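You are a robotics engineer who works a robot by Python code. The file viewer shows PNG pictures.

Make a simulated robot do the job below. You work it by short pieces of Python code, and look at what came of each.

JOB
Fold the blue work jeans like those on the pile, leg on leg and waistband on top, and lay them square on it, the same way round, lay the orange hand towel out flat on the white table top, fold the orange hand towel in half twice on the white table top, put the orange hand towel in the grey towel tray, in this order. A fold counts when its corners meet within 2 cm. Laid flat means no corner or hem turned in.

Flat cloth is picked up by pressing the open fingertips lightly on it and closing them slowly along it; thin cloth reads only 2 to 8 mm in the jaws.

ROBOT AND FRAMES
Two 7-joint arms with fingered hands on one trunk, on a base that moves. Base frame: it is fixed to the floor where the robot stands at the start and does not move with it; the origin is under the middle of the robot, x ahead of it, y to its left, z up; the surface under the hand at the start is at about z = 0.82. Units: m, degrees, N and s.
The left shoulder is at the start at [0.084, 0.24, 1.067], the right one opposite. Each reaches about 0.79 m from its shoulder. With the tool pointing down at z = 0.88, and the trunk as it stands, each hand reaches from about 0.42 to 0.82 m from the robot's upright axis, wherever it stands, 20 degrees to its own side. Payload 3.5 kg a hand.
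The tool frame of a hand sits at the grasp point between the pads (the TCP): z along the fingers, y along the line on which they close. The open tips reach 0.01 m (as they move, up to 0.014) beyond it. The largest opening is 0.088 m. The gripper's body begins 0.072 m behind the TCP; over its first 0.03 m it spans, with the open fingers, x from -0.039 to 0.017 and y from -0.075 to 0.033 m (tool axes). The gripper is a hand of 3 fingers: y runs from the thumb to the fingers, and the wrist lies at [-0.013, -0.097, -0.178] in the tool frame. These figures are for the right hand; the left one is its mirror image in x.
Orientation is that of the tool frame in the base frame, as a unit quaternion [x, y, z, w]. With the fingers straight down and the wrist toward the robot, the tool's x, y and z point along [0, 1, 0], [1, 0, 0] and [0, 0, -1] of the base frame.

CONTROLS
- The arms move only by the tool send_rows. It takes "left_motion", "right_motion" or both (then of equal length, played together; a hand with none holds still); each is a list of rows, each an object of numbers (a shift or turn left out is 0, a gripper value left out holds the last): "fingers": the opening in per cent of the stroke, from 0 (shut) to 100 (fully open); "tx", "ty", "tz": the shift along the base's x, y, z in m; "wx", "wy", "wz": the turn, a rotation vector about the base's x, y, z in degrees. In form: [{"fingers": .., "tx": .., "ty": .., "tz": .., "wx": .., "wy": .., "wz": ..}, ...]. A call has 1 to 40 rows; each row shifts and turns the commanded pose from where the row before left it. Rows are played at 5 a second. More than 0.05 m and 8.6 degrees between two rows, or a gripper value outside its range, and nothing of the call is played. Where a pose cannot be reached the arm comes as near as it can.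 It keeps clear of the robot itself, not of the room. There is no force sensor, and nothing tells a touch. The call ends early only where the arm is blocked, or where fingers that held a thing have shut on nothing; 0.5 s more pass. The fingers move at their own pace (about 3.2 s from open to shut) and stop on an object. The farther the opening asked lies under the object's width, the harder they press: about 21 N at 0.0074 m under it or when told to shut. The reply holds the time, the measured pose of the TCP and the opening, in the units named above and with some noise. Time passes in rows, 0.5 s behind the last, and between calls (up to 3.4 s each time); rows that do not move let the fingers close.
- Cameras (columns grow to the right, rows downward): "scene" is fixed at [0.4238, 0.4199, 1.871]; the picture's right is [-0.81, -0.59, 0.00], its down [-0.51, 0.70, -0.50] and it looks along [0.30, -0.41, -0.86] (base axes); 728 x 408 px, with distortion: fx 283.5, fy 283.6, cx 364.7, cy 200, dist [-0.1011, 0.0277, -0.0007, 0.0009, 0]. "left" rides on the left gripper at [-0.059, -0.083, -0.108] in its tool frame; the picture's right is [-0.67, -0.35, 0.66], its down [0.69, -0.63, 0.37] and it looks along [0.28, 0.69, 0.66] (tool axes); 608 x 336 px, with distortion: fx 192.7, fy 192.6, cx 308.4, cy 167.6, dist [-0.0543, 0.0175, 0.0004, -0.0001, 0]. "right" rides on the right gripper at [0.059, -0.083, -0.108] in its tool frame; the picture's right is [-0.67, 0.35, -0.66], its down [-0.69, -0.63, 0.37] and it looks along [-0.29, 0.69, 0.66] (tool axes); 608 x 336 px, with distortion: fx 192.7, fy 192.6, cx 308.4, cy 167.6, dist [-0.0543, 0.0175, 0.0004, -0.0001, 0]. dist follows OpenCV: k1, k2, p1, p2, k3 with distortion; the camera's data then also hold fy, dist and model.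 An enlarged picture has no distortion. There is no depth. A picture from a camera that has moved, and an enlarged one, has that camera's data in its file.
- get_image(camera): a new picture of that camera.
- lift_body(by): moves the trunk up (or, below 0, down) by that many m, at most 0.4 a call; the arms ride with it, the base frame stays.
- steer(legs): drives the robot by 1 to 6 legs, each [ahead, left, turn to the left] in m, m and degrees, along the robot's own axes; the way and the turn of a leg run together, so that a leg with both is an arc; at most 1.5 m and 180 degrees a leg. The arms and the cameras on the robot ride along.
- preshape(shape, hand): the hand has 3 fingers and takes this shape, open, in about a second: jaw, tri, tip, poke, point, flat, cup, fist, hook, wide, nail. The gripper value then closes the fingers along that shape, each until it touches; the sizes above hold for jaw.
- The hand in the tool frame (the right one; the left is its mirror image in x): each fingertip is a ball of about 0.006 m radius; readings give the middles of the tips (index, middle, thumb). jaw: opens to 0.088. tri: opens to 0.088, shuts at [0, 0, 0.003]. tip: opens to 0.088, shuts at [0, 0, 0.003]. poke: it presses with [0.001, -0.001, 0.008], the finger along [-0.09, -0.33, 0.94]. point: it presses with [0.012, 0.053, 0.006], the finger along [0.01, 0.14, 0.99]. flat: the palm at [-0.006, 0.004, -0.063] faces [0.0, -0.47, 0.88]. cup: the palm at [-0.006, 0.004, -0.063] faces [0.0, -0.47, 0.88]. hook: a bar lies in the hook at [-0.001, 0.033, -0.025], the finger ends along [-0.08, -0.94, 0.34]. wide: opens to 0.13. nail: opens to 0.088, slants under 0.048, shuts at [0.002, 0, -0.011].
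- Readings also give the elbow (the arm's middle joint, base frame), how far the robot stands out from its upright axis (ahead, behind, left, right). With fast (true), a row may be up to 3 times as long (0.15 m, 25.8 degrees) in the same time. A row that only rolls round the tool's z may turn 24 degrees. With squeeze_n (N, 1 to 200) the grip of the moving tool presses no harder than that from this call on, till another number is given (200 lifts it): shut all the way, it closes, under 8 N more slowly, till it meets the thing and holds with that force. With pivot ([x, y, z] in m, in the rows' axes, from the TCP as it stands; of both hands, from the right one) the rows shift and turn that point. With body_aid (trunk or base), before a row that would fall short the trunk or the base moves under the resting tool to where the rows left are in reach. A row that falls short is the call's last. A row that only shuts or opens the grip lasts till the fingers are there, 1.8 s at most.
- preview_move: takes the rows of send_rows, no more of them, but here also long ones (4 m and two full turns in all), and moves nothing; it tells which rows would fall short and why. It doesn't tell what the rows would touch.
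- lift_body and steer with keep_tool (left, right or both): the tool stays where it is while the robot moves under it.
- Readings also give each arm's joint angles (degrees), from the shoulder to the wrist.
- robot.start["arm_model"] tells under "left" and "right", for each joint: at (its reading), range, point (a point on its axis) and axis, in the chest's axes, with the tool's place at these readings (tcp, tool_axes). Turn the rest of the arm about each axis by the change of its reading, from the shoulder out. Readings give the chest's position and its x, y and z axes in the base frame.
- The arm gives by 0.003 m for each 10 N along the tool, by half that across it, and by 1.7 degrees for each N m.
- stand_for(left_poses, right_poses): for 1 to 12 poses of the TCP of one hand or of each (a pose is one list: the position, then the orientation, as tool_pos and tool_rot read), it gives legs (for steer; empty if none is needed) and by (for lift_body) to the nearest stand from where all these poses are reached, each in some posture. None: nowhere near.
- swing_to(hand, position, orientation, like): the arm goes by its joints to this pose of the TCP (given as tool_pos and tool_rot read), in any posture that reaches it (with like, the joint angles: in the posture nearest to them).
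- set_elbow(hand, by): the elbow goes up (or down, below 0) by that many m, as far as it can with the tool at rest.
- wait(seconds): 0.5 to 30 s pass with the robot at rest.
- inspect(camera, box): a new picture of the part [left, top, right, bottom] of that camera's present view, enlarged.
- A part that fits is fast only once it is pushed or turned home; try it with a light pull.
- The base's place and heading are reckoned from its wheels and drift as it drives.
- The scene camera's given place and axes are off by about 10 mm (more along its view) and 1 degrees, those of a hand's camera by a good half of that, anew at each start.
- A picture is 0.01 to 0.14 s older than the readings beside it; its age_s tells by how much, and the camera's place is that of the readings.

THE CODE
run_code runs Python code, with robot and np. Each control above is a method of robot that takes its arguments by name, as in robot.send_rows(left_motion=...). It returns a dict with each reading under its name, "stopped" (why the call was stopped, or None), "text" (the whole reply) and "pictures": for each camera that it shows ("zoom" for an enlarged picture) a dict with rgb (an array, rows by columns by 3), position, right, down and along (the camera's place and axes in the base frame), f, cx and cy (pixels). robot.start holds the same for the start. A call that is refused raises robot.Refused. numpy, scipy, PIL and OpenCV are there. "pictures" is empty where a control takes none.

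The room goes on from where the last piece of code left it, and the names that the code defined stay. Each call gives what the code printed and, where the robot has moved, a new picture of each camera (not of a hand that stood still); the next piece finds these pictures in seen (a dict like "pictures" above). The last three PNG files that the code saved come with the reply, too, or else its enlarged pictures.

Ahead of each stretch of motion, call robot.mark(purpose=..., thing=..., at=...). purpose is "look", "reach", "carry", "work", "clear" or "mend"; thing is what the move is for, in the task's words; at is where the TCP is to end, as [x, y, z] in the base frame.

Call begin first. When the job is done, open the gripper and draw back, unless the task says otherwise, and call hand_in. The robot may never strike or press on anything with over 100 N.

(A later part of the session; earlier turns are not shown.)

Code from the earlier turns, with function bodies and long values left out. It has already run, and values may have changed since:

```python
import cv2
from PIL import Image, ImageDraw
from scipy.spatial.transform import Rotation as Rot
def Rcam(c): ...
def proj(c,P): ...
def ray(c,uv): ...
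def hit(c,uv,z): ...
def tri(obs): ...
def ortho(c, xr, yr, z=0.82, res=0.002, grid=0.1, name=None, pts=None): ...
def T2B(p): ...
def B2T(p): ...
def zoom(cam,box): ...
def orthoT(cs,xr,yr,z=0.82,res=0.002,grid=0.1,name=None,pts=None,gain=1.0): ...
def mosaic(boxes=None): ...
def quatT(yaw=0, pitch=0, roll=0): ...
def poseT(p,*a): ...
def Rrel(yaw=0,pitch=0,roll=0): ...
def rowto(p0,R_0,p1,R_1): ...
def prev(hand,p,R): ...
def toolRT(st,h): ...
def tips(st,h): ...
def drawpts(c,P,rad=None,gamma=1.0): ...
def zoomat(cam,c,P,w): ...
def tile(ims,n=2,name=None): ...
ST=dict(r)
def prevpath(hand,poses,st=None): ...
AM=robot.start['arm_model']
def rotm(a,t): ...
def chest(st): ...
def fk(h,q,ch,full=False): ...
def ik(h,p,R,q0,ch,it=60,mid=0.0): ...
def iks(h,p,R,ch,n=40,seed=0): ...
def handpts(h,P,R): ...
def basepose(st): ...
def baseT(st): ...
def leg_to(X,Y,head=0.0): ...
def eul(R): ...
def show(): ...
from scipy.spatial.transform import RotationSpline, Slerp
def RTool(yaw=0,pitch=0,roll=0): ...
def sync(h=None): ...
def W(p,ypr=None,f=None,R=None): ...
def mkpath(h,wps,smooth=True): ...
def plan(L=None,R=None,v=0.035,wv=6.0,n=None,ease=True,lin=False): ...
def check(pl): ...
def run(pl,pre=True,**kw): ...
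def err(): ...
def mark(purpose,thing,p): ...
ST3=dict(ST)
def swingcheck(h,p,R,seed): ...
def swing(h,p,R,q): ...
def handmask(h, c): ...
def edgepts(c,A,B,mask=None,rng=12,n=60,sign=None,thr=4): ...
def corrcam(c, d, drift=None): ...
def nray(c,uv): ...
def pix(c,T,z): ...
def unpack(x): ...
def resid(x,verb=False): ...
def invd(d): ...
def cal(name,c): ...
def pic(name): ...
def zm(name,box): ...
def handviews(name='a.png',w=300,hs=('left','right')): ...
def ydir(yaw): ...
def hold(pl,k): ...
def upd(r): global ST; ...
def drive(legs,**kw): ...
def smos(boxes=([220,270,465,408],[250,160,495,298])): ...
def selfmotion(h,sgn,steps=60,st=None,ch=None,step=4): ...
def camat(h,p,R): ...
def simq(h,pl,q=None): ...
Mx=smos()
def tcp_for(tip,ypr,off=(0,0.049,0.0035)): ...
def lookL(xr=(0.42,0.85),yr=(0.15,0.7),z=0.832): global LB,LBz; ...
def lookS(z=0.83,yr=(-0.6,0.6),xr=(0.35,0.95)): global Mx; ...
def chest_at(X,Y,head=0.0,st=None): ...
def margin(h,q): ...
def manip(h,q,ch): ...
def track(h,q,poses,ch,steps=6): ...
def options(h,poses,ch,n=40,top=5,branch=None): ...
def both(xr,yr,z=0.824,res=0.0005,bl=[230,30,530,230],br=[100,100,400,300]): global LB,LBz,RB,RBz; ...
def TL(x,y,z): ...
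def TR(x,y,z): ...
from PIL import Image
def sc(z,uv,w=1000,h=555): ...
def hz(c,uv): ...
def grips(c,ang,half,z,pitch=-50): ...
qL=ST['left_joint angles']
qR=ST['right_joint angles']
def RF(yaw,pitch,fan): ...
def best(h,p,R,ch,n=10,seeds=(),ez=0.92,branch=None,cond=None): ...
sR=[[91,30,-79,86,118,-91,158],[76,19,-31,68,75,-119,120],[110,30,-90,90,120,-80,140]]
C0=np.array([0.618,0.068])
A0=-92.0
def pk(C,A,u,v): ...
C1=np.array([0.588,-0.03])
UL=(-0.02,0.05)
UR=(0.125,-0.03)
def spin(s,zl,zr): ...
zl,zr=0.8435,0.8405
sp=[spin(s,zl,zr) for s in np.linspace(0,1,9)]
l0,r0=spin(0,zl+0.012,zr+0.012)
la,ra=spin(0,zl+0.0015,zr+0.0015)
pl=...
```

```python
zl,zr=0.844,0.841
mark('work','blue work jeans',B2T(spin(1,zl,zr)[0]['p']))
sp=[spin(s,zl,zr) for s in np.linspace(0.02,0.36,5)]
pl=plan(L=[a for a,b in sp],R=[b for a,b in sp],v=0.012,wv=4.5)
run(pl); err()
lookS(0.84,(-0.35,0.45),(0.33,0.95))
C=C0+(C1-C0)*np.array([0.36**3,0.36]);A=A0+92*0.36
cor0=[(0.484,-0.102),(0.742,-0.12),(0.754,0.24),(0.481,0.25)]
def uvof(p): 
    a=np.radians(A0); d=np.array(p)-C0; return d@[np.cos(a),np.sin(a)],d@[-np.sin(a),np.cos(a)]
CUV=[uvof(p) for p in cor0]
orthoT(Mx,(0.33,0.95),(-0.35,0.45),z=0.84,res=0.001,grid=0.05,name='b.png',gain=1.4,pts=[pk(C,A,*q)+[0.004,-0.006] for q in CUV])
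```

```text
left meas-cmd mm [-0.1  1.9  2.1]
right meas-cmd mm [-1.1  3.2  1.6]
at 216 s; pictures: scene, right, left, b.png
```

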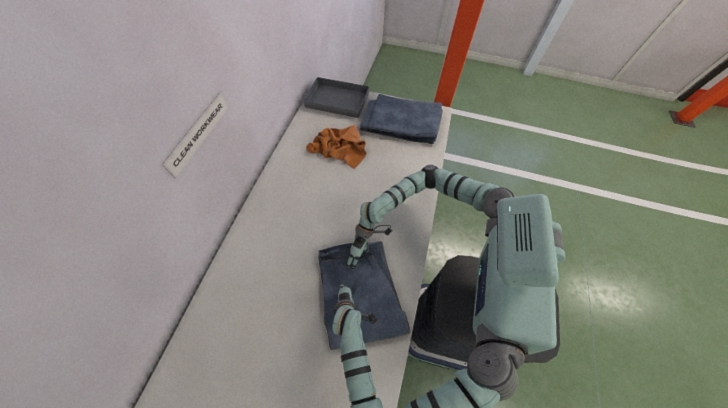

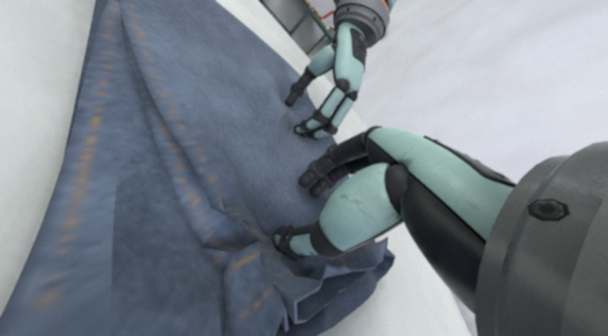

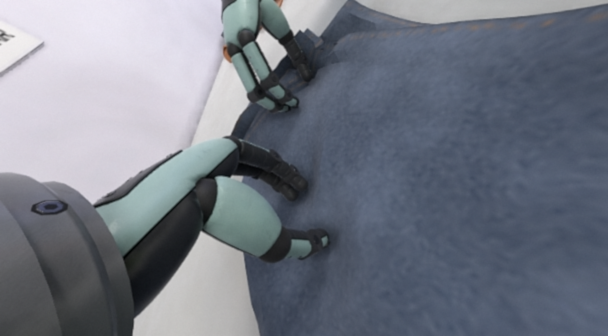

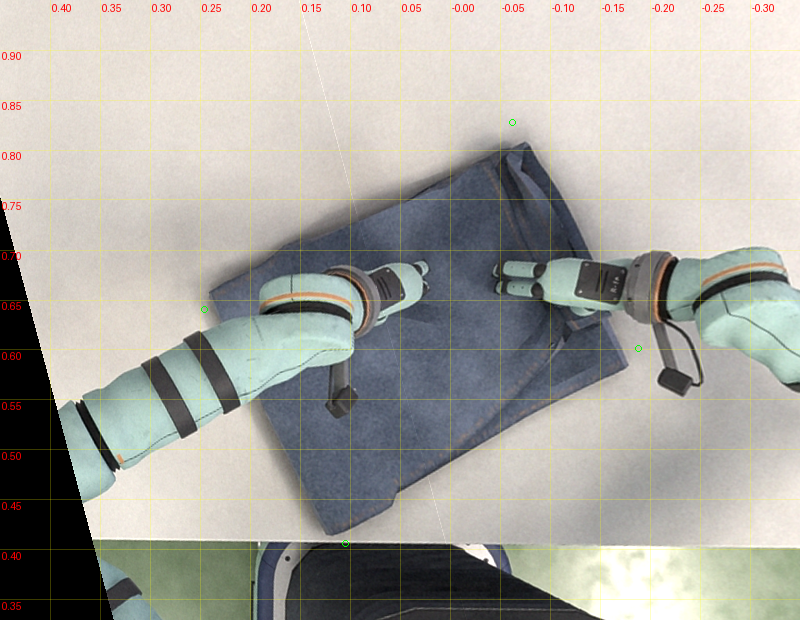

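```python
def spin(s,zl,zr):
    C=C0+(C1-C0)*np.array([s**3,s]); A=A0+92*s+7*max(0,(s-0.36)/0.64)
    l=pk(C,A,*UL); r=pk(C,A,*UR)
    yr=(86-20*s-6*min(s,0.36),14,0)
    pr=tcp_for((*r,zr),yr,off=(0,-0.0252,0.0027))
    return W((*l,zl),(A-2-4*max(0,(s-0.36)/0.64),0,0)),W(pr,yr)
sp=[spin(s,0.8445,0.8413) for s in np.linspace(0.44,1,8)]
pl=plan(L=[a for a,b in sp],R=[b for a,b in sp],v=0.012,wv=4.5)
run(pl); err(); show()
lookS(0.84,(-0.35,0.45),(0.33,0.95))
orthoT(Mx,(0.33,0.95),(-0.35,0.45),z=0.84,res=0.001,grid=0.05,name='b.png',gain=1.4,pts=[pk(C1,0,*q)+[0.004,-0.006] for q in CUV])
```

```text
left meas-cmd mm [1.3 2.3 2.1]
right meas-cmd mm [-0.3  0.2  1. ]
t 221.3 base (array([ 0.1484, -0.0402]), np.float64(0.5)) chest z 1.1086
left [0.5634 0.0195 0.8466] ypr [0.8 0.5 0.1] gap 0.0293 q [71, 42, -70, 132, 77, -127, 141] elb [0.49 0.32 1.01] 
    tips [[-0.0048, 0.0221, 0.0031], [0.0095, 0.0198, 0.0025], [0.0013, -0.0188, 0.0016]]
right [ 0.7259 -0.023   0.851 ] ypr [63.9 13.9 -0.3] gap 0.0289 q [66, 34, -51, 86, 85, -54, 4] elb [ 0.49 -0.37  0.98] 
    tips [[0.0057, 0.0176, 0.003], [-0.0093, 0.0188, 0.0026], [-0.0009, -0.0227, 0.0025]]
at 223 s; pictures: scene, right, left, b.png
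```

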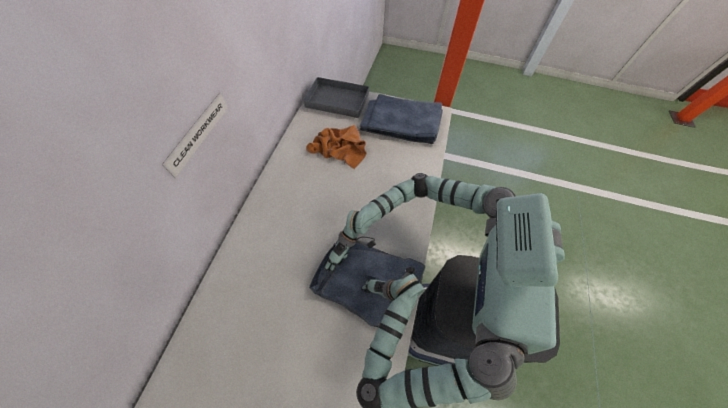

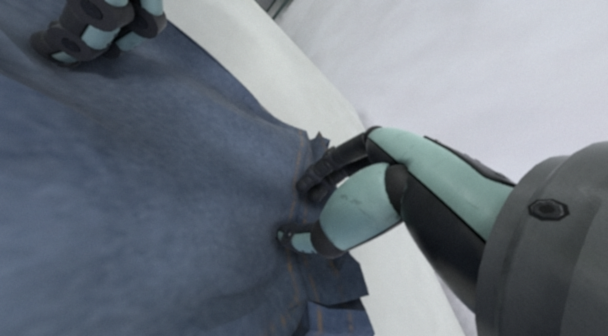

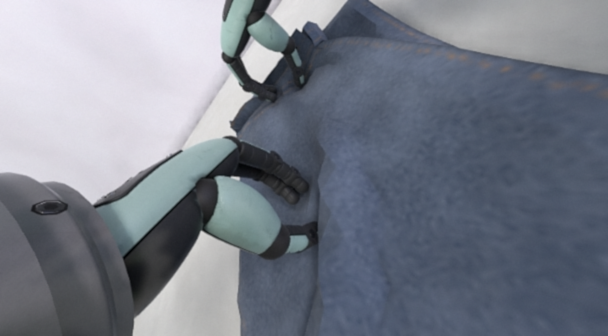

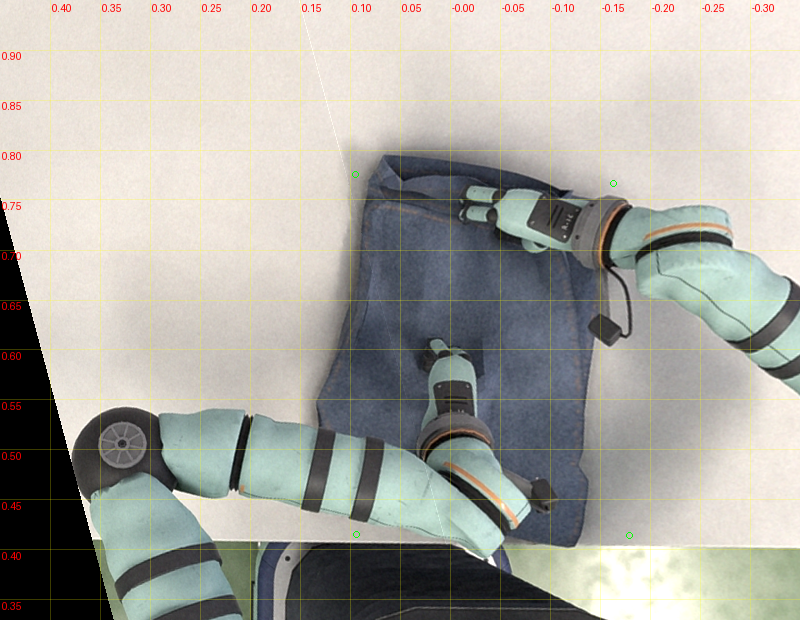

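```python
yw=-10
pl=plan(L=[W((0.565,0.022,0.885),(1,0,0),42),W((0.66,0.05,0.935),R=RF(-4,-15,-12),f=55),W((0.765,0.022,0.925),R=RF(yw,-32,-20),f=70)],
        R=[W((0.726,-0.028,0.89),(62,12,0),42),W((0.74,-0.10,0.935),R=RF(25,-8,10),f=55),W((0.745,-0.098,0.925),R=RF(yw,-32,20),f=70)],v=0.03)
print(len(pl['left']['rows']),check(pl))
for h in ('left','right'):
    for o in simq(h,pl)[::4]+simq(h,pl)[-1:]: print(h,o)
def camsep(pl):
    out=[]
    for i in range(len(pl['left']['p'])):
        a=pl['left']['p'][i]+pl['left']['R'][i]@[-0.059,-0.083,-0.108]; b=pl['right']['p'][i]+pl['right']['R'][i]@[0.059,-0.083,-0.108]
        out.append(round(float(np.linalg.norm(a-b)),3))
    return out
print(camsep(pl))
```

```text
19 ['every row is in reach']
left (array([  72.,   42.,  -69.,  132.,   79., -127.,  141.]), array([0.49, 0.31, 1.02]), np.float64(0.173), np.float64(0.0002))
left (array([  74.,   49.,  -57.,  129.,   91., -119.,  129.]), array([0.49, 0.34, 1.05]), np.float64(0.231), np.float64(0.0))
left (array([  72.,   50.,  -47.,  113.,   97., -109.,  106.]), array([0.48, 0.35, 1.05]), np.float64(0.229), np.float64(0.0))
left (array([  75.,   43.,  -44.,   92.,  105., -107.,   91.]), array([0.5 , 0.32, 1.05]), np.float64(0.229), np.float64(0.0))
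left (array([  82.,   32.,  -44.,   62.,  110., -109.,   77.]), array([0.53, 0.25, 1.06]), np.float64(0.241), np.float64(0.0))
left (array([  85.,   28.,  -43.,   51.,  110., -109.,   71.]), array([0.53, 0.23, 1.07]), np.float64(0.245), np.float64(0.0))
right (array([ 68.,  35., -51.,  86.,  86., -55.,   5.]), array([ 0.5 , -0.37,  0.99]), np.float64(0.159), np.float64(0.0001))
right (array([ 76.,  40., -53.,  90.,  88., -68.,  32.]), array([ 0.51, -0.39,  1.04]), np.float64(0.219), np.float64(0.0))
right (array([ 82.,  45., -56.,  88.,  95., -80.,  56.]), array([ 0.51, -0.4 ,  1.07]), np.float64(0.252), np.float64(0.0))
right (array([ 86.,  43., -60.,  81., 103., -87.,  76.]), array([ 0.52, -0.38,  1.09]), np.float64(0.256), np.float64(0.0))
right (array([ 89.,  41., -63.,  73., 112., -91.,  93.]), array([ 0.53, -0.37,  1.1 ]), np.float64(0.249), np.float64(0.0))
right (array([ 89.,  40., -64.,  72., 114., -92.,  98.]), array([ 0.53, -0.37,  1.1 ]), np.float64(0.245), np.float64(0.0))
[0.155, 0.153, 0.149, 0.143, 0.138, 0.134, 0.133, 0.132, 0.129, 0.124, 0.117, 0.111, 0.106, 0.101, 0.096, 0.092, 0.088, 0.086, 0.085]
at 223 s; pictures: scene
```

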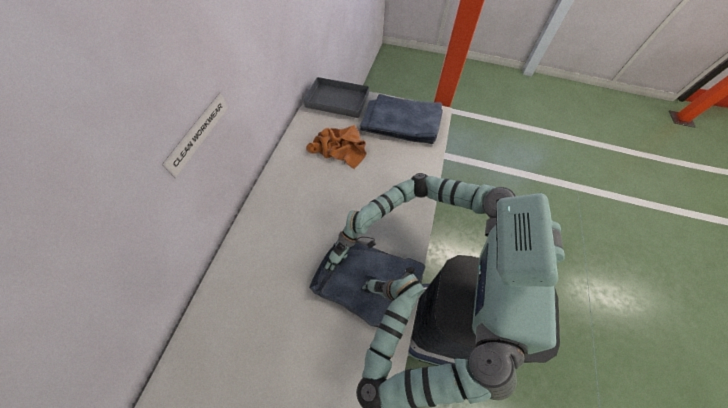

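```python
mark('reach','blue work jeans',(0.765,0.022,0.925))
run(pl); show()
lookS(0.84,(-0.35,0.45),(0.33,0.95))
both((0.55,0.90),(-0.22,0.16),z=0.84,res=0.0006,bl=[220,100,608,336],br=[0,100,388,336])
```

```text
t 228.0 base (array([ 0.1484, -0.0402]), np.float64(0.5)) chest z 1.1088
left [0.7649 0.0237 0.9246] ypr [  1.1 -33.6 -16.5] gap 0.06 q [85, 29, -44, 54, 111, -109, 73] elb [0.53 0.23 1.07] 
    tips [[-0.0046, 0.0365, 0.0032], [0.009, 0.036, 0.0028], [-0.0008, -0.0369, 0.002]]
right [ 0.7449 -0.0979  0.9252] ypr [-20.8 -33.5  16.8] gap 0.0606 q [89, 42, -64, 74, 114, -92, 99] elb [ 0.53 -0.37  1.1 ] 
    tips [[0.0044, 0.0361, 0.0033], [-0.0092, 0.0365, 0.0026], [-0.0004, -0.0368, 0.0017]]
at 228 s; pictures: scene, right, left, b.png, c.png, a.png
```

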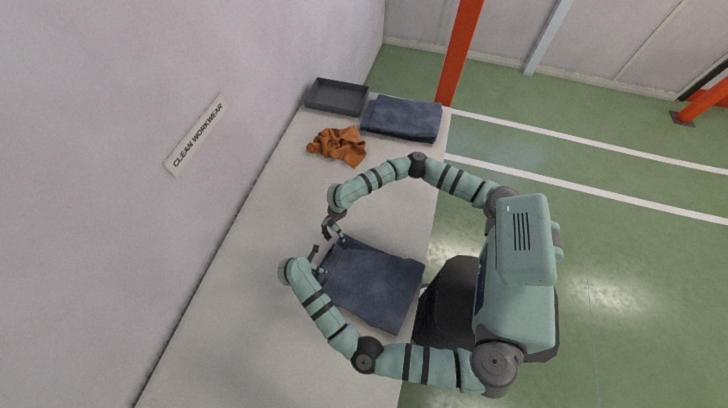

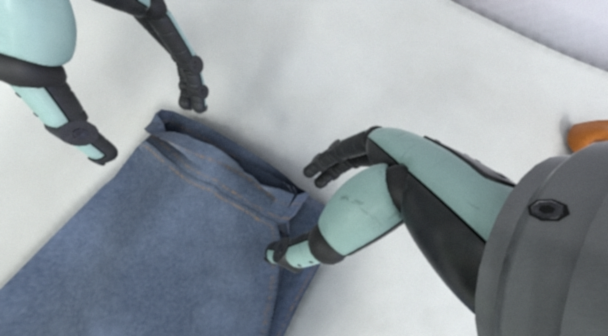

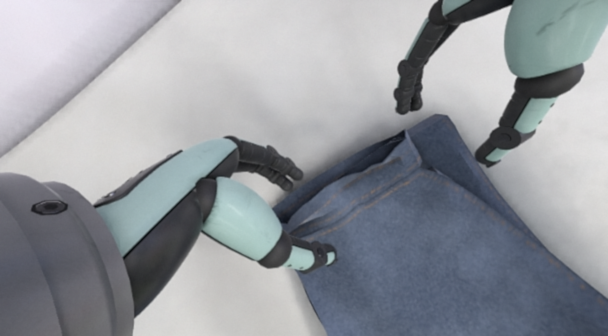

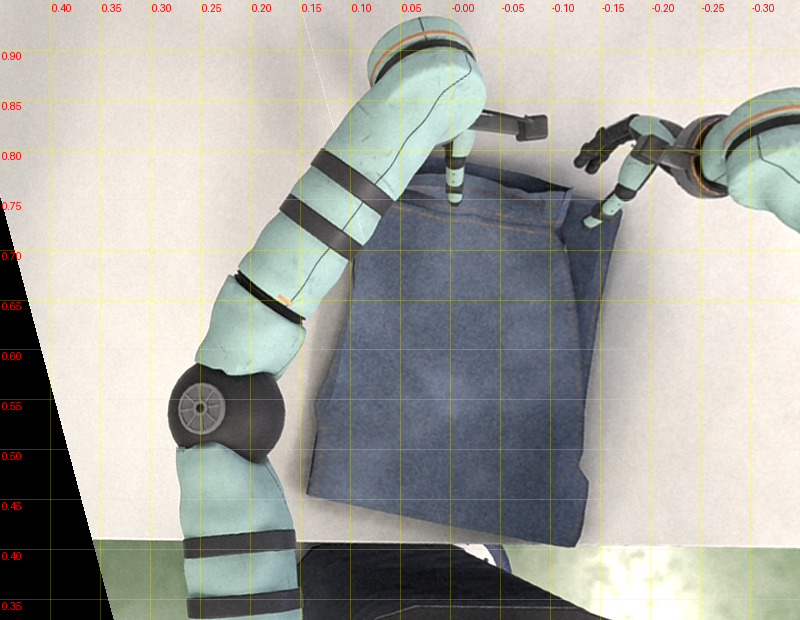

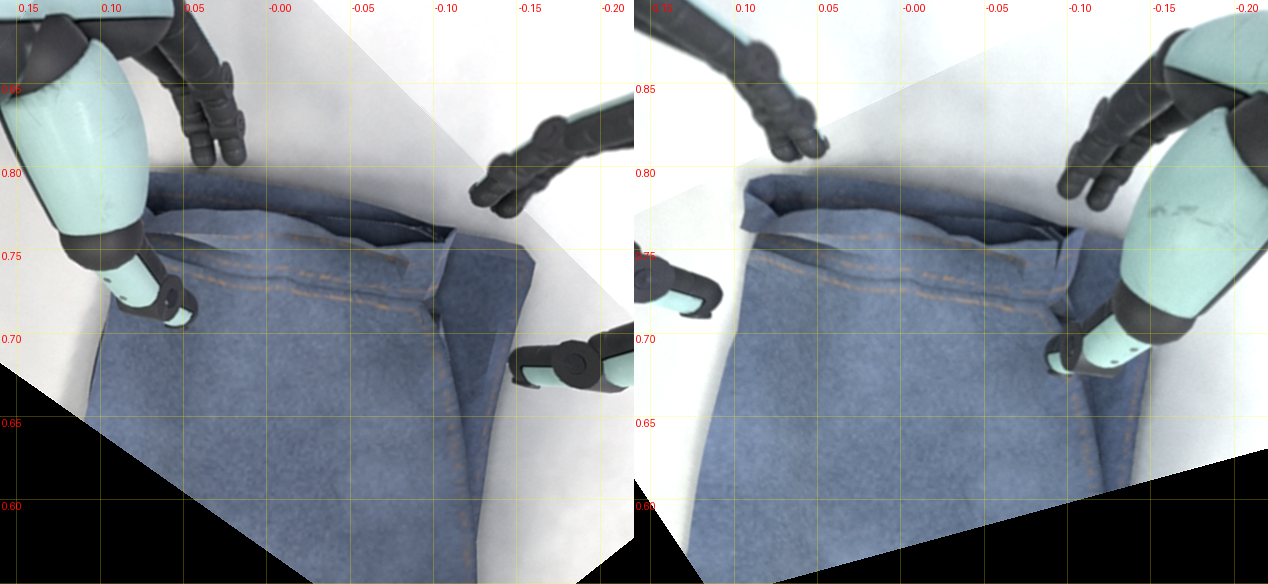

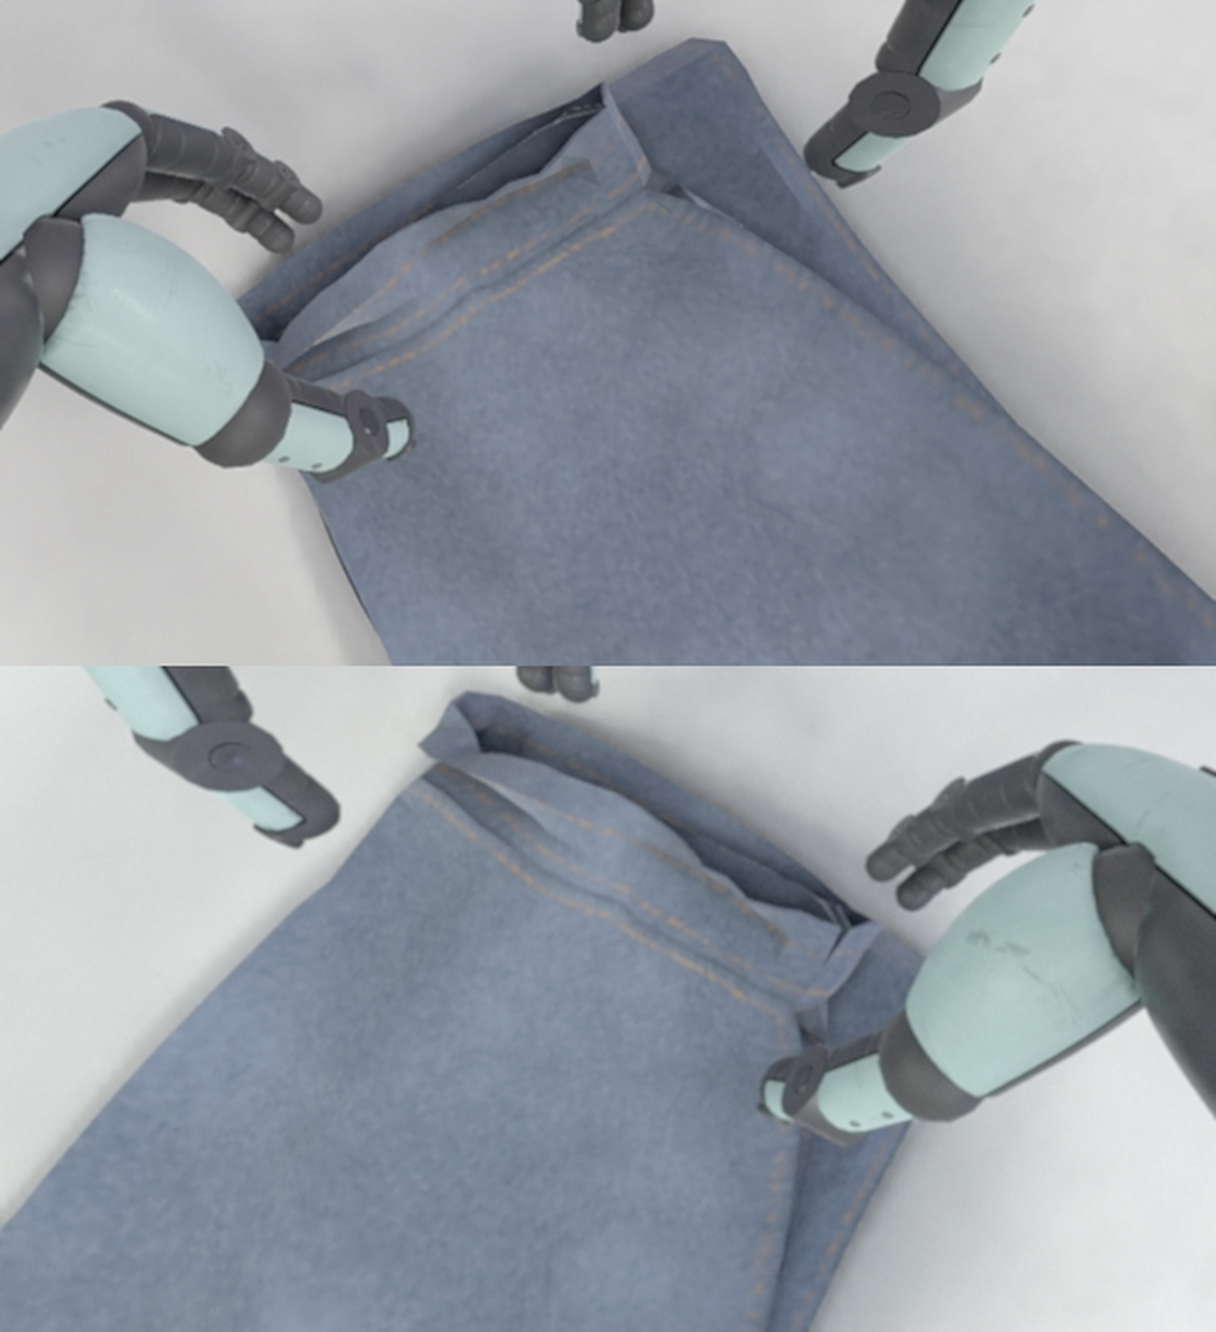

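```python
import linecache,re
keys=[k for k in linecache.cache if not k.startswith('/usr') and not k.startswith('/opt') and 'site-packages' not in k]
print(len(keys),keys[:5],keys[-5:])
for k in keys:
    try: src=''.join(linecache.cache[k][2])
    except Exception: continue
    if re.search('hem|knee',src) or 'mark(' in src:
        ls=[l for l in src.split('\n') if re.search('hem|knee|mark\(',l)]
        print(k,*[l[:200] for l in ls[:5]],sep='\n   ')
```

```text
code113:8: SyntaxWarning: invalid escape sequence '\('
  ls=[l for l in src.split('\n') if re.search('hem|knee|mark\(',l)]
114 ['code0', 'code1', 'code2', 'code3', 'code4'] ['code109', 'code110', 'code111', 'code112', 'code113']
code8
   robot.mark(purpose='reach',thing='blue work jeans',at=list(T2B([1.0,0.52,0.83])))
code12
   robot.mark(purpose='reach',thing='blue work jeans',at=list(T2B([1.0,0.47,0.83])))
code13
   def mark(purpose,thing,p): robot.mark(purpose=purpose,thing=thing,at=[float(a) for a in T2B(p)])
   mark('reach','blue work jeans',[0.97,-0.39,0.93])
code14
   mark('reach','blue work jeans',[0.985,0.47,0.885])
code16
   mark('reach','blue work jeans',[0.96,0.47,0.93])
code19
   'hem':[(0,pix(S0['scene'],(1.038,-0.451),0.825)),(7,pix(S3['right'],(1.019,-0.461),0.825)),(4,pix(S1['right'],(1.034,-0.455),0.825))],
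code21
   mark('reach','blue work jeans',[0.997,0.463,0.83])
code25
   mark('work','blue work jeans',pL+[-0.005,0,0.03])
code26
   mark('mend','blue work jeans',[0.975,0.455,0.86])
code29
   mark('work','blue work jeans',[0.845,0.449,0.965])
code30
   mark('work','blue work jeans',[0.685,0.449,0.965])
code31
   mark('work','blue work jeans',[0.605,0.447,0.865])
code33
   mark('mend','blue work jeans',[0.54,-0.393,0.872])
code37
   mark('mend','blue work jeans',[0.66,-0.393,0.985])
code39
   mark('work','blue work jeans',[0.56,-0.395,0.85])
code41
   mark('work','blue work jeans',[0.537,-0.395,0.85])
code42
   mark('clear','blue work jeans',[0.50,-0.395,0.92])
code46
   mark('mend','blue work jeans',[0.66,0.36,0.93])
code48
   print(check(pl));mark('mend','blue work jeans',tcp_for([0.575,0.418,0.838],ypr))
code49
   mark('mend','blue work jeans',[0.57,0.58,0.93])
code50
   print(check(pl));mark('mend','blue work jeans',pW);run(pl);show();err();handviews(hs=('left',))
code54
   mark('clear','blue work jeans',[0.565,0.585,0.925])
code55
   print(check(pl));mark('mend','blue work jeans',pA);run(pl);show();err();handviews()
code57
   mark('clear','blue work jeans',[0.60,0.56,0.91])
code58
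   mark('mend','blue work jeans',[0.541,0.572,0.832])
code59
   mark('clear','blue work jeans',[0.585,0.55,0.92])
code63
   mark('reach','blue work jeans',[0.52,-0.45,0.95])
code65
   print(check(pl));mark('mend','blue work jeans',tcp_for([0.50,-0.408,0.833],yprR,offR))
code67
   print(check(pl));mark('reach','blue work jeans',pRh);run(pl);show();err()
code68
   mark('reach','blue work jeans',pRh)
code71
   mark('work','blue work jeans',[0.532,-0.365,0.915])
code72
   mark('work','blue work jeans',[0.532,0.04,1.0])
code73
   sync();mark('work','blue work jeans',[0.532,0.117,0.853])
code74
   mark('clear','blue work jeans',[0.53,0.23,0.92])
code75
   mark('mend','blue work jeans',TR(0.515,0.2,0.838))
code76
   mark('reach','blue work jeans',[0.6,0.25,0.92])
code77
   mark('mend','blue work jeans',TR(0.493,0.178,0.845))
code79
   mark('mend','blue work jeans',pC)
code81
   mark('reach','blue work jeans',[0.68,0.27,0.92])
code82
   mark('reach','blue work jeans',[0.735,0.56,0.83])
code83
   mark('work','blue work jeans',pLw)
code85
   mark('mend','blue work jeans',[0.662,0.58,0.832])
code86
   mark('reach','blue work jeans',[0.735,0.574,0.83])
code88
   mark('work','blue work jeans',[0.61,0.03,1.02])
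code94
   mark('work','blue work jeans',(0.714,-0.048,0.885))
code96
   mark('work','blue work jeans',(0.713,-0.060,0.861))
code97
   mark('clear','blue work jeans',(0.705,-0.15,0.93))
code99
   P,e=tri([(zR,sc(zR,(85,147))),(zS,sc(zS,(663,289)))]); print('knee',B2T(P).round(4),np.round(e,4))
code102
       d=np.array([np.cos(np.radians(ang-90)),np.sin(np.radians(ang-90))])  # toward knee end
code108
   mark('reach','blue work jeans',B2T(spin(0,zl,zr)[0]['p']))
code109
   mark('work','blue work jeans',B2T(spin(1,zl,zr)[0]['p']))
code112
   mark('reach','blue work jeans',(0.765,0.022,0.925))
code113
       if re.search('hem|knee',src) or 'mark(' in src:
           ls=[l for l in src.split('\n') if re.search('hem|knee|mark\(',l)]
at 228 s; pictures: none, as the robot has not moved
```

```python
def profile(h,cs,x0=0.005,yr=(-0.08,0.08),zr=(-0.10,0.02),res=0.00025):
    p,Rm=toolRT(ST,h)
    ys=np.arange(*yr,res); zs=np.arange(*zr,res); Yg,Zg=np.meshgrid(ys,zs)
    P=p+np.stack([np.full_like(Yg,x0),Yg,Zg],-1)@Rm.T
    im=np.zeros(Yg.shape+(3,),np.uint8)
    for c in cs:
        uv=np.nan_to_num(proj(c,P),nan=-10).astype(np.float32);hh,w=c['rgb'].shape[:2]
        m=(uv[...,0]>=0)&(uv[...,0]<w-1)&(uv[...,1]>=0)&(uv[...,1]<hh-1)
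        im[m]=cv2.remap(c['rgb'],uv[...,0],uv[...,1],cv2.INTER_CUBIC)[m]
    I=Image.fromarray(im);D=ImageDraw.Draw(I,'RGBA')
    for y in np.arange(*yr,0.01): u=(y-yr[0])/res;D.line([(u,0),(u,I.height)],fill=(255,255,0,80));D.text((u+2,2),'%.2f'%y,fill=(255,0,0))
    for z in np.arange(*zr,0.01): v=(z-zr[0])/res;D.line([(0,v),(I.width,v)],fill=(255,255,0,80));D.text((2,v),'%.2f'%z,fill=(255,0,0))
    return I
Lf=pic('left');Lz=zm('left',[360,0,608,170]);Rf=pic('right');Rz=zm('right',[0,0,260,170])
tile([profile('right',[Lf,Lz]),profile('left',[Rf,Rz],x0=-0.005)],2,'a.png')
z1=zm('left',[340,100,480,190]);z2=zm('right',[230,150,370,240])
tile([drawpts(z,[],gamma=0.6).resize((1000,555),Image.LANCZOS) for z in (z1,z2)],1,'b.png')
```

```text
at 228 s; pictures: a.png, b.png
```

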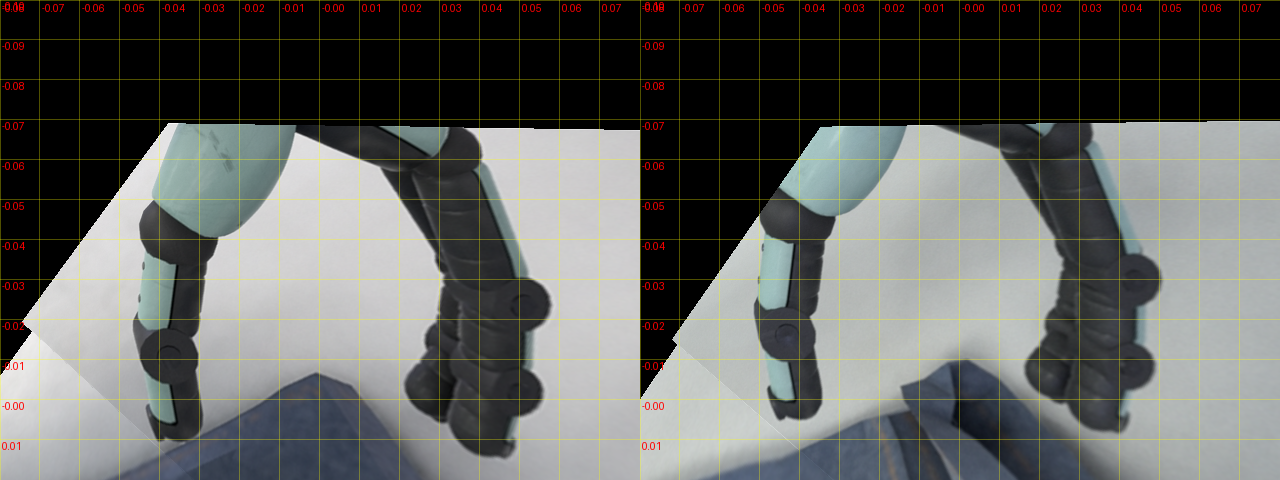

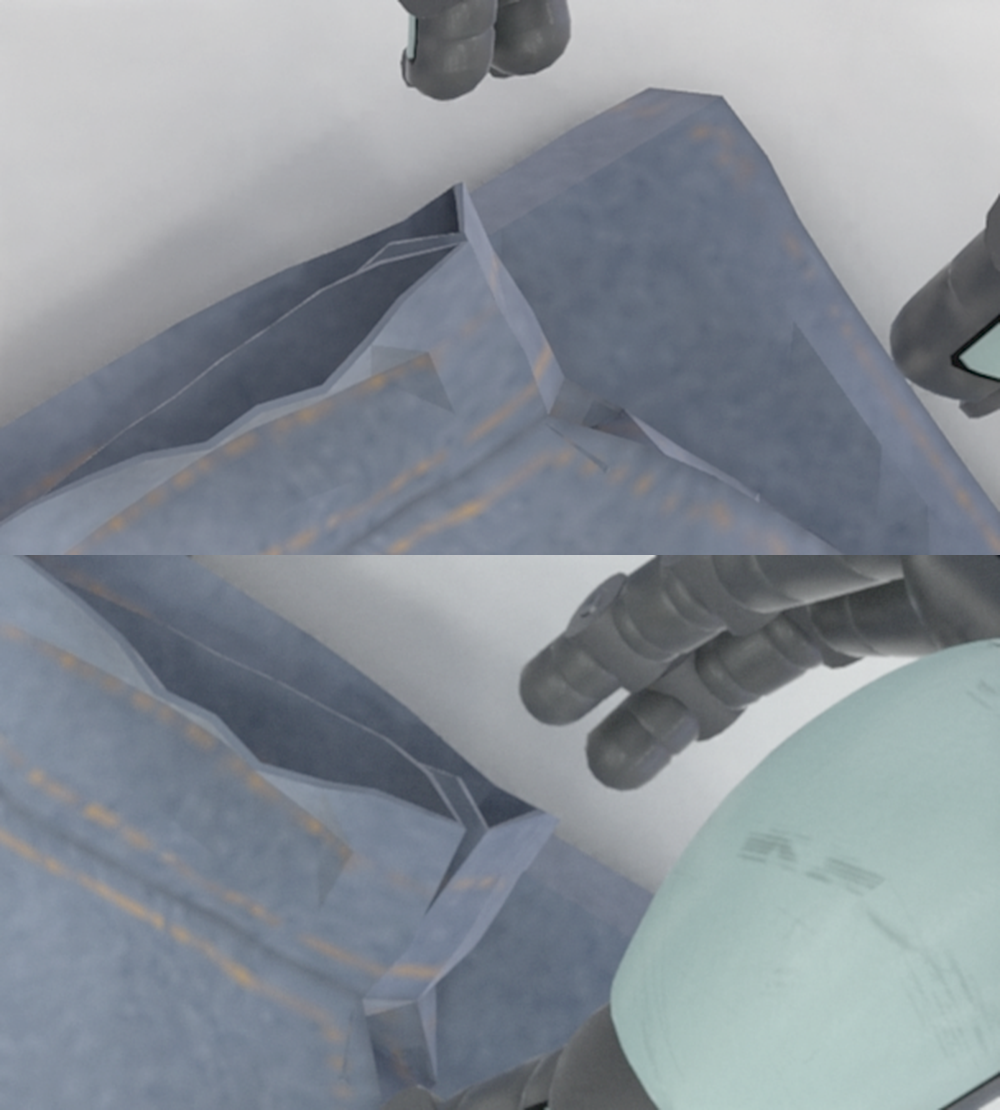

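```python
def planeof(c,a,b):
    n=np.cross(ray(c,a),ray(c,b)); n/=np.linalg.norm(n); return n,n@np.array(c['position'])
n2,d2=planeof(z2,sc(z2,(556,263)),sc(z2,(652,338)))
for uv in [(650,88),(470,193)]:
    v=ray(z1,sc(z1,uv));p=np.array(z1['position']);t=(d2-n2@p)/(n2@v);print('nose',B2T(p+t*v).round(4), B2T(hit(z1,sc(z1,uv),0.829)).round(4))
for uv in [(556,263),(652,338)]: print(B2T(hit(z2,sc(z2,uv),0.829)).round(4))
for nm,a,b in [('low corner',(460,184),(555,262)),('up corner',(465,238),(487,272)),('base',(550,413),(365,445))]:
    P,e=tri([(z1,sc(z1,a)),(z2,sc(z2,b))]);print(nm,B2T(P).round(4),np.round(e,4))
def chest_mix(X,Y,head,f):
    c0,R0=chest_at(X,Y,head,ST0hi);c1,R1=chest_at(X,Y,head,ST3)
    return c0+(c1-c0)*f,Slerp([0,1],Rot.from_matrix(np.array([R0,R1])))(f).as_matrix()
ST0hi=dict(ST)
OFF={'left':np.array([0.009,0.036,0.0028]),'right':np.array([-0.0092,0.0365,0.0026])}
def tcpR(tip,R,off): return np.array(tip)-B2T(R@np.array(off))
for X,f in [(0.148,0),(0.148,0.3),(0.148,0.5),(0.148,0.7),(0.18,0),(0.18,0.3)]:
    ch=chest_mix(X,-0.04,0.5,f)
    for pit in (-45,):
        RL,RR=RF(-10,pit,-20),RF(-10,pit,20)
        print(X,f,pit,'L',best('left',tcpR((0.800,0.028,0.825),RL,OFF['left']),RL,ch,n=0,seeds=[ST['left_joint angles']]),' R',best('right',tcpR((0.780,-0.095,0.825),RR,OFF['right']),RR,ch,n=0,seeds=[ST['right_joint angles']]))
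```

```text
nose [ 0.7532 -0.1294  0.8757] [ 0.7521 -0.1604  0.829 ]
nose [ 0.761  -0.1529  0.7607] [ 0.7603 -0.1192  0.829 ]
[ 0.7644 -0.1117  0.829 ]
[ 0.7572 -0.1362  0.829 ]
low corner [ 0.7626 -0.1089  0.8498] [0. 0.]
up corner [ 0.755  -0.0963  0.8625] [0.0004 0.0004]
base [ 0.7209 -0.0875  0.8551] [0.0009 0.0009]
0.148 0 -45 L None  R m38 sv0.047 [85, 24, -57, 40, 117, -100, 84] [0.54, -0.29, 1.05]
0.148 0.3 -45 L m24 sv0.025 [96, 20, -41, 26, 116, -121, 68] [0.56, 0.17, 1.03]  R m39 sv0.072 [92, 34, -59, 57, 125, -104, 97] [0.56, -0.33, 1.02]
0.148 0.5 -45 L m37 sv0.051 [98, 27, -46, 42, 127, -126, 80] [0.58, 0.21, 1.0]  R m34 sv0.080 [98, 39, -60, 65, 130, -106, 103] [0.57, -0.35, 1.01]
0.148 0.7 -45 L m28 sv0.065 [104, 34, -51, 50, 136, -128, 88] [0.59, 0.23, 0.98]  R m29 sv0.086 [104, 44, -62, 70, 135, -108, 108] [0.59, -0.36, 0.99]
0.18 0 -45 L m28 sv0.031 [85, 18, -43, 30, 112, -113, 64] [0.56, 0.18, 1.05]  R m45 sv0.073 [82, 31, -61, 59, 119, -97, 93] [0.56, -0.33, 1.05]
0.18 0.3 -45 L m39 sv0.067 [89, 29, -48, 51, 125, -120, 81] [0.59, 0.23, 1.01]  R m38 sv0.087 [91, 40, -62, 71, 125, -100, 103] [0.58, -0.36, 1.02]
at 228 s; pictures: none, as the robot has not moved
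```

```python
mark('reach','blue work jeans',(0.775,0.025,0.855))
r=upd(robot.lift_body(by=-0.11,keep_tool='both')); print(r['stopped']); show(); err()
RL,RR=RF(-10.5,-45,-20),RF(-10.5,-45,20)
dirx=np.array([np.cos(np.radians(-10.5)),np.sin(np.radians(-10.5)),0])
NL=np.array([0.7895,0.030,0.0]); NR=np.array([0.766,-0.096,0.0])   # nose points under the middle fingers
def TLs(d,z,R=None): return tcpR(NL+dirx*d+[0,0,z],RL if R is None else R,OFF['left'])
def TRs(d,z,R=None): return tcpR(NR+dirx*d+[0,0,z],RR if R is None else R,OFF['right'])
pl=plan(L=[W(TLs(0.022,0.865),R=RF(-10.5,-41,-20)),W(TLs(0.02,0.838),R=RL),W(TLs(0.016,0.8275),R=RL)],
        R=[W(TRs(0.022,0.865),R=RF(-10.5,-41,20)),W(TRs(0.02,0.838),R=RR),W(TRs(0.016,0.8275),R=RR)],v=0.015,wv=4)
print(check(pl),camsep(pl)[-1]); print(simq('left',pl)[-1],simq('right',pl)[-1]); print(TLs(0.016,0.8275),TRs(0.016,0.8275))
```

```text
None
t 230.4 base (array([ 0.1483, -0.0402]), np.float64(0.5)) chest z 0.9826
left [0.7642 0.0241 0.926 ] ypr [  1.1 -33.5 -16.5] gap 0.06 q [104, 42, -44, 71, 132, -126, 97] elb [0.58 0.27 1.  ] 
    tips [[-0.0046, 0.0365, 0.0032], [0.0096, 0.0365, 0.0034], [-0.0008, -0.0369, 0.002]]
right [ 0.7443 -0.098   0.9261] ypr [-20.8 -33.5  16.8] gap 0.0606 q [111, 53, -61, 86, 131, -107, 115] elb [ 0.57 -0.39  1.04] 
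    tips [[0.0044, 0.0361, 0.0033], [-0.0089, 0.0375, 0.0028], [-0.0004, -0.0368, 0.0017]]
left meas-cmd mm [-0.8  2.1  1. ]
right meas-cmd mm [-0.7 -0.   1.1]
['every row is in reach'] 0.076
(array([ 104.,   32.,  -47.,   47.,  134., -131.,   88.]), array([0.59, 0.22, 0.98]), np.float64(0.159), np.float64(0.0)) (array([ 105.,   44.,  -63.,   70.,  135., -108.,  108.]), array([ 0.59, -0.36,  1.  ]), np.float64(0.171), np.float64(0.0))
[0.7828053  0.02361349 0.85699294] [ 0.76165466 -0.08730663  0.85726197]
at 230 s; pictures: scene
```

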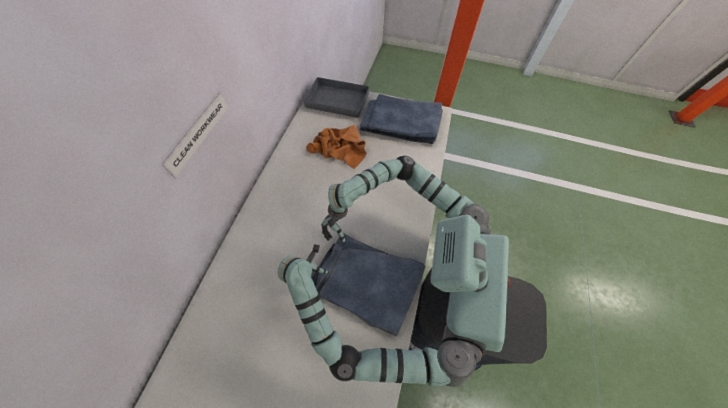

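```python
run(pl); err(); show()
print(B2T(tips(ST,'left')).round(4),B2T(tips(ST,'right')).round(4))
def hv(bl=[200,60,560,300],br=[48,60,408,300],name='a.png'):
    a=zm('left',bl);b=zm('right',br)
    tile([drawpts(z,[],gamma=0.6).resize((1000,555),Image.LANCZOS) for z in (a,b)],1,name); return a,b
a,b=hv()
```

```text
left meas-cmd mm [ 0.9  1.6 -0.4]
right meas-cmd mm [-0.3  0.7 -0.5]
t 232.5 base (array([ 0.1484, -0.0402]), np.float64(0.5)) chest z 0.9825
left [0.7837 0.0252 0.8566] ypr [  3.8 -46.6 -13.8] gap 0.0599 q [104, 32, -48, 49, 135, -131, 89] elb [0.59 0.22 0.98] 
    tips [[-0.0046, 0.0365, 0.0032], [0.0091, 0.0362, 0.0027], [-0.0008, -0.0369, 0.002]]
right [ 0.7613 -0.0866  0.8568] ypr [-24.7 -46.8  13.9] gap 0.0606 q [105, 45, -63, 71, 136, -107, 108] elb [ 0.58 -0.36  1.  ] 
    tips [[0.0044, 0.0361, 0.0033], [-0.0089, 0.0375, 0.0028], [-0.0004, -0.0368, 0.0017]]
[[0.8072 0.0155 0.8298]
 [0.8065 0.0289 0.8271]
 [0.7566 0.0287 0.8815]] [[ 0.7862 -0.0858  0.8301]
 [ 0.7821 -0.098   0.8263]
 [ 0.7346 -0.0815  0.8816]]
at 233 s; pictures: scene, right, left, a.png
```

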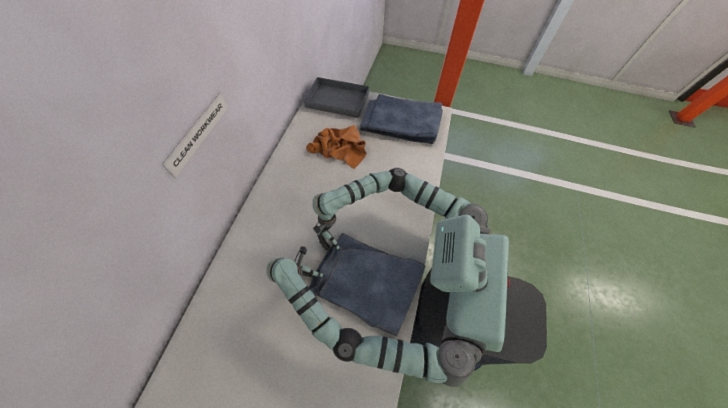

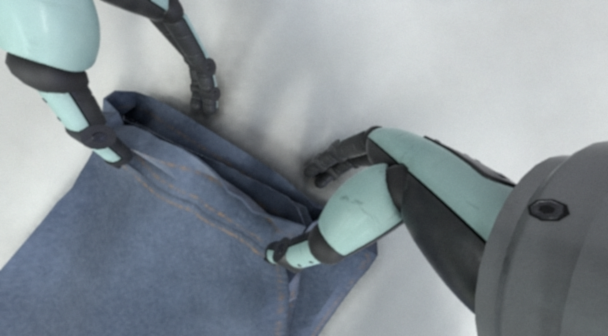

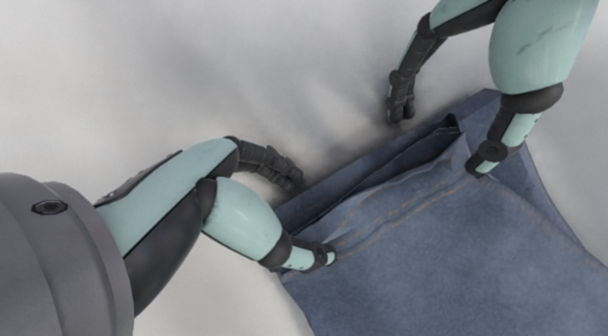

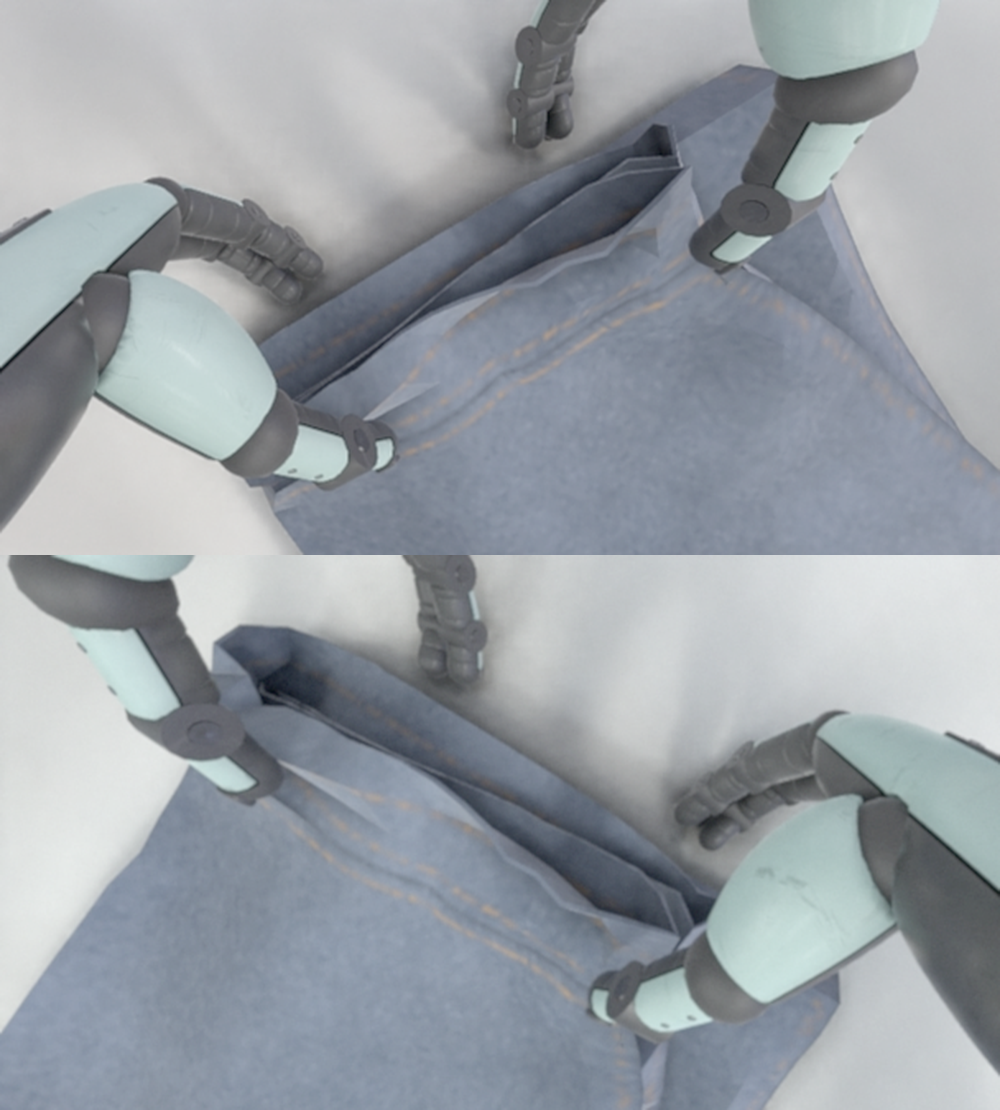

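```python
NL=NL+[0.0007,0.003,0]; NR=NR+[0.0015,0.008,0]
S_before=smos()
mark('reach','blue work jeans',TLs(-0.012,0.824))
pl=plan(L=[W(TLs(0.012,0.8238),R=RL),W(TLs(-0.012,0.8238),R=RL)],R=[W(TRs(0.012,0.8243),R=RR),W(TRs(-0.012,0.8243),R=RR)],v=0.005,lin=True)
run(pl); err()
print(B2T(tips(ST,'left')).round(4),B2T(tips(ST,'right')).round(4))
a,b=hv()
lookS(0.84,(-0.3,0.3),(0.33,0.9))
```

```text
left meas-cmd mm [1.7 0.6 2.8]
right meas-cmd mm [ 1.3 -0.5  2.3]
[[0.7814 0.0225 0.8296]
 [0.7813 0.0365 0.825 ]
 [0.7303 0.0359 0.8807]] [[ 0.7634 -0.0738  0.8297]
 [ 0.7581 -0.086   0.8261]
 [ 0.7099 -0.0695  0.8809]]
at 235 s; pictures: scene, right, left, a.png, b.png
```

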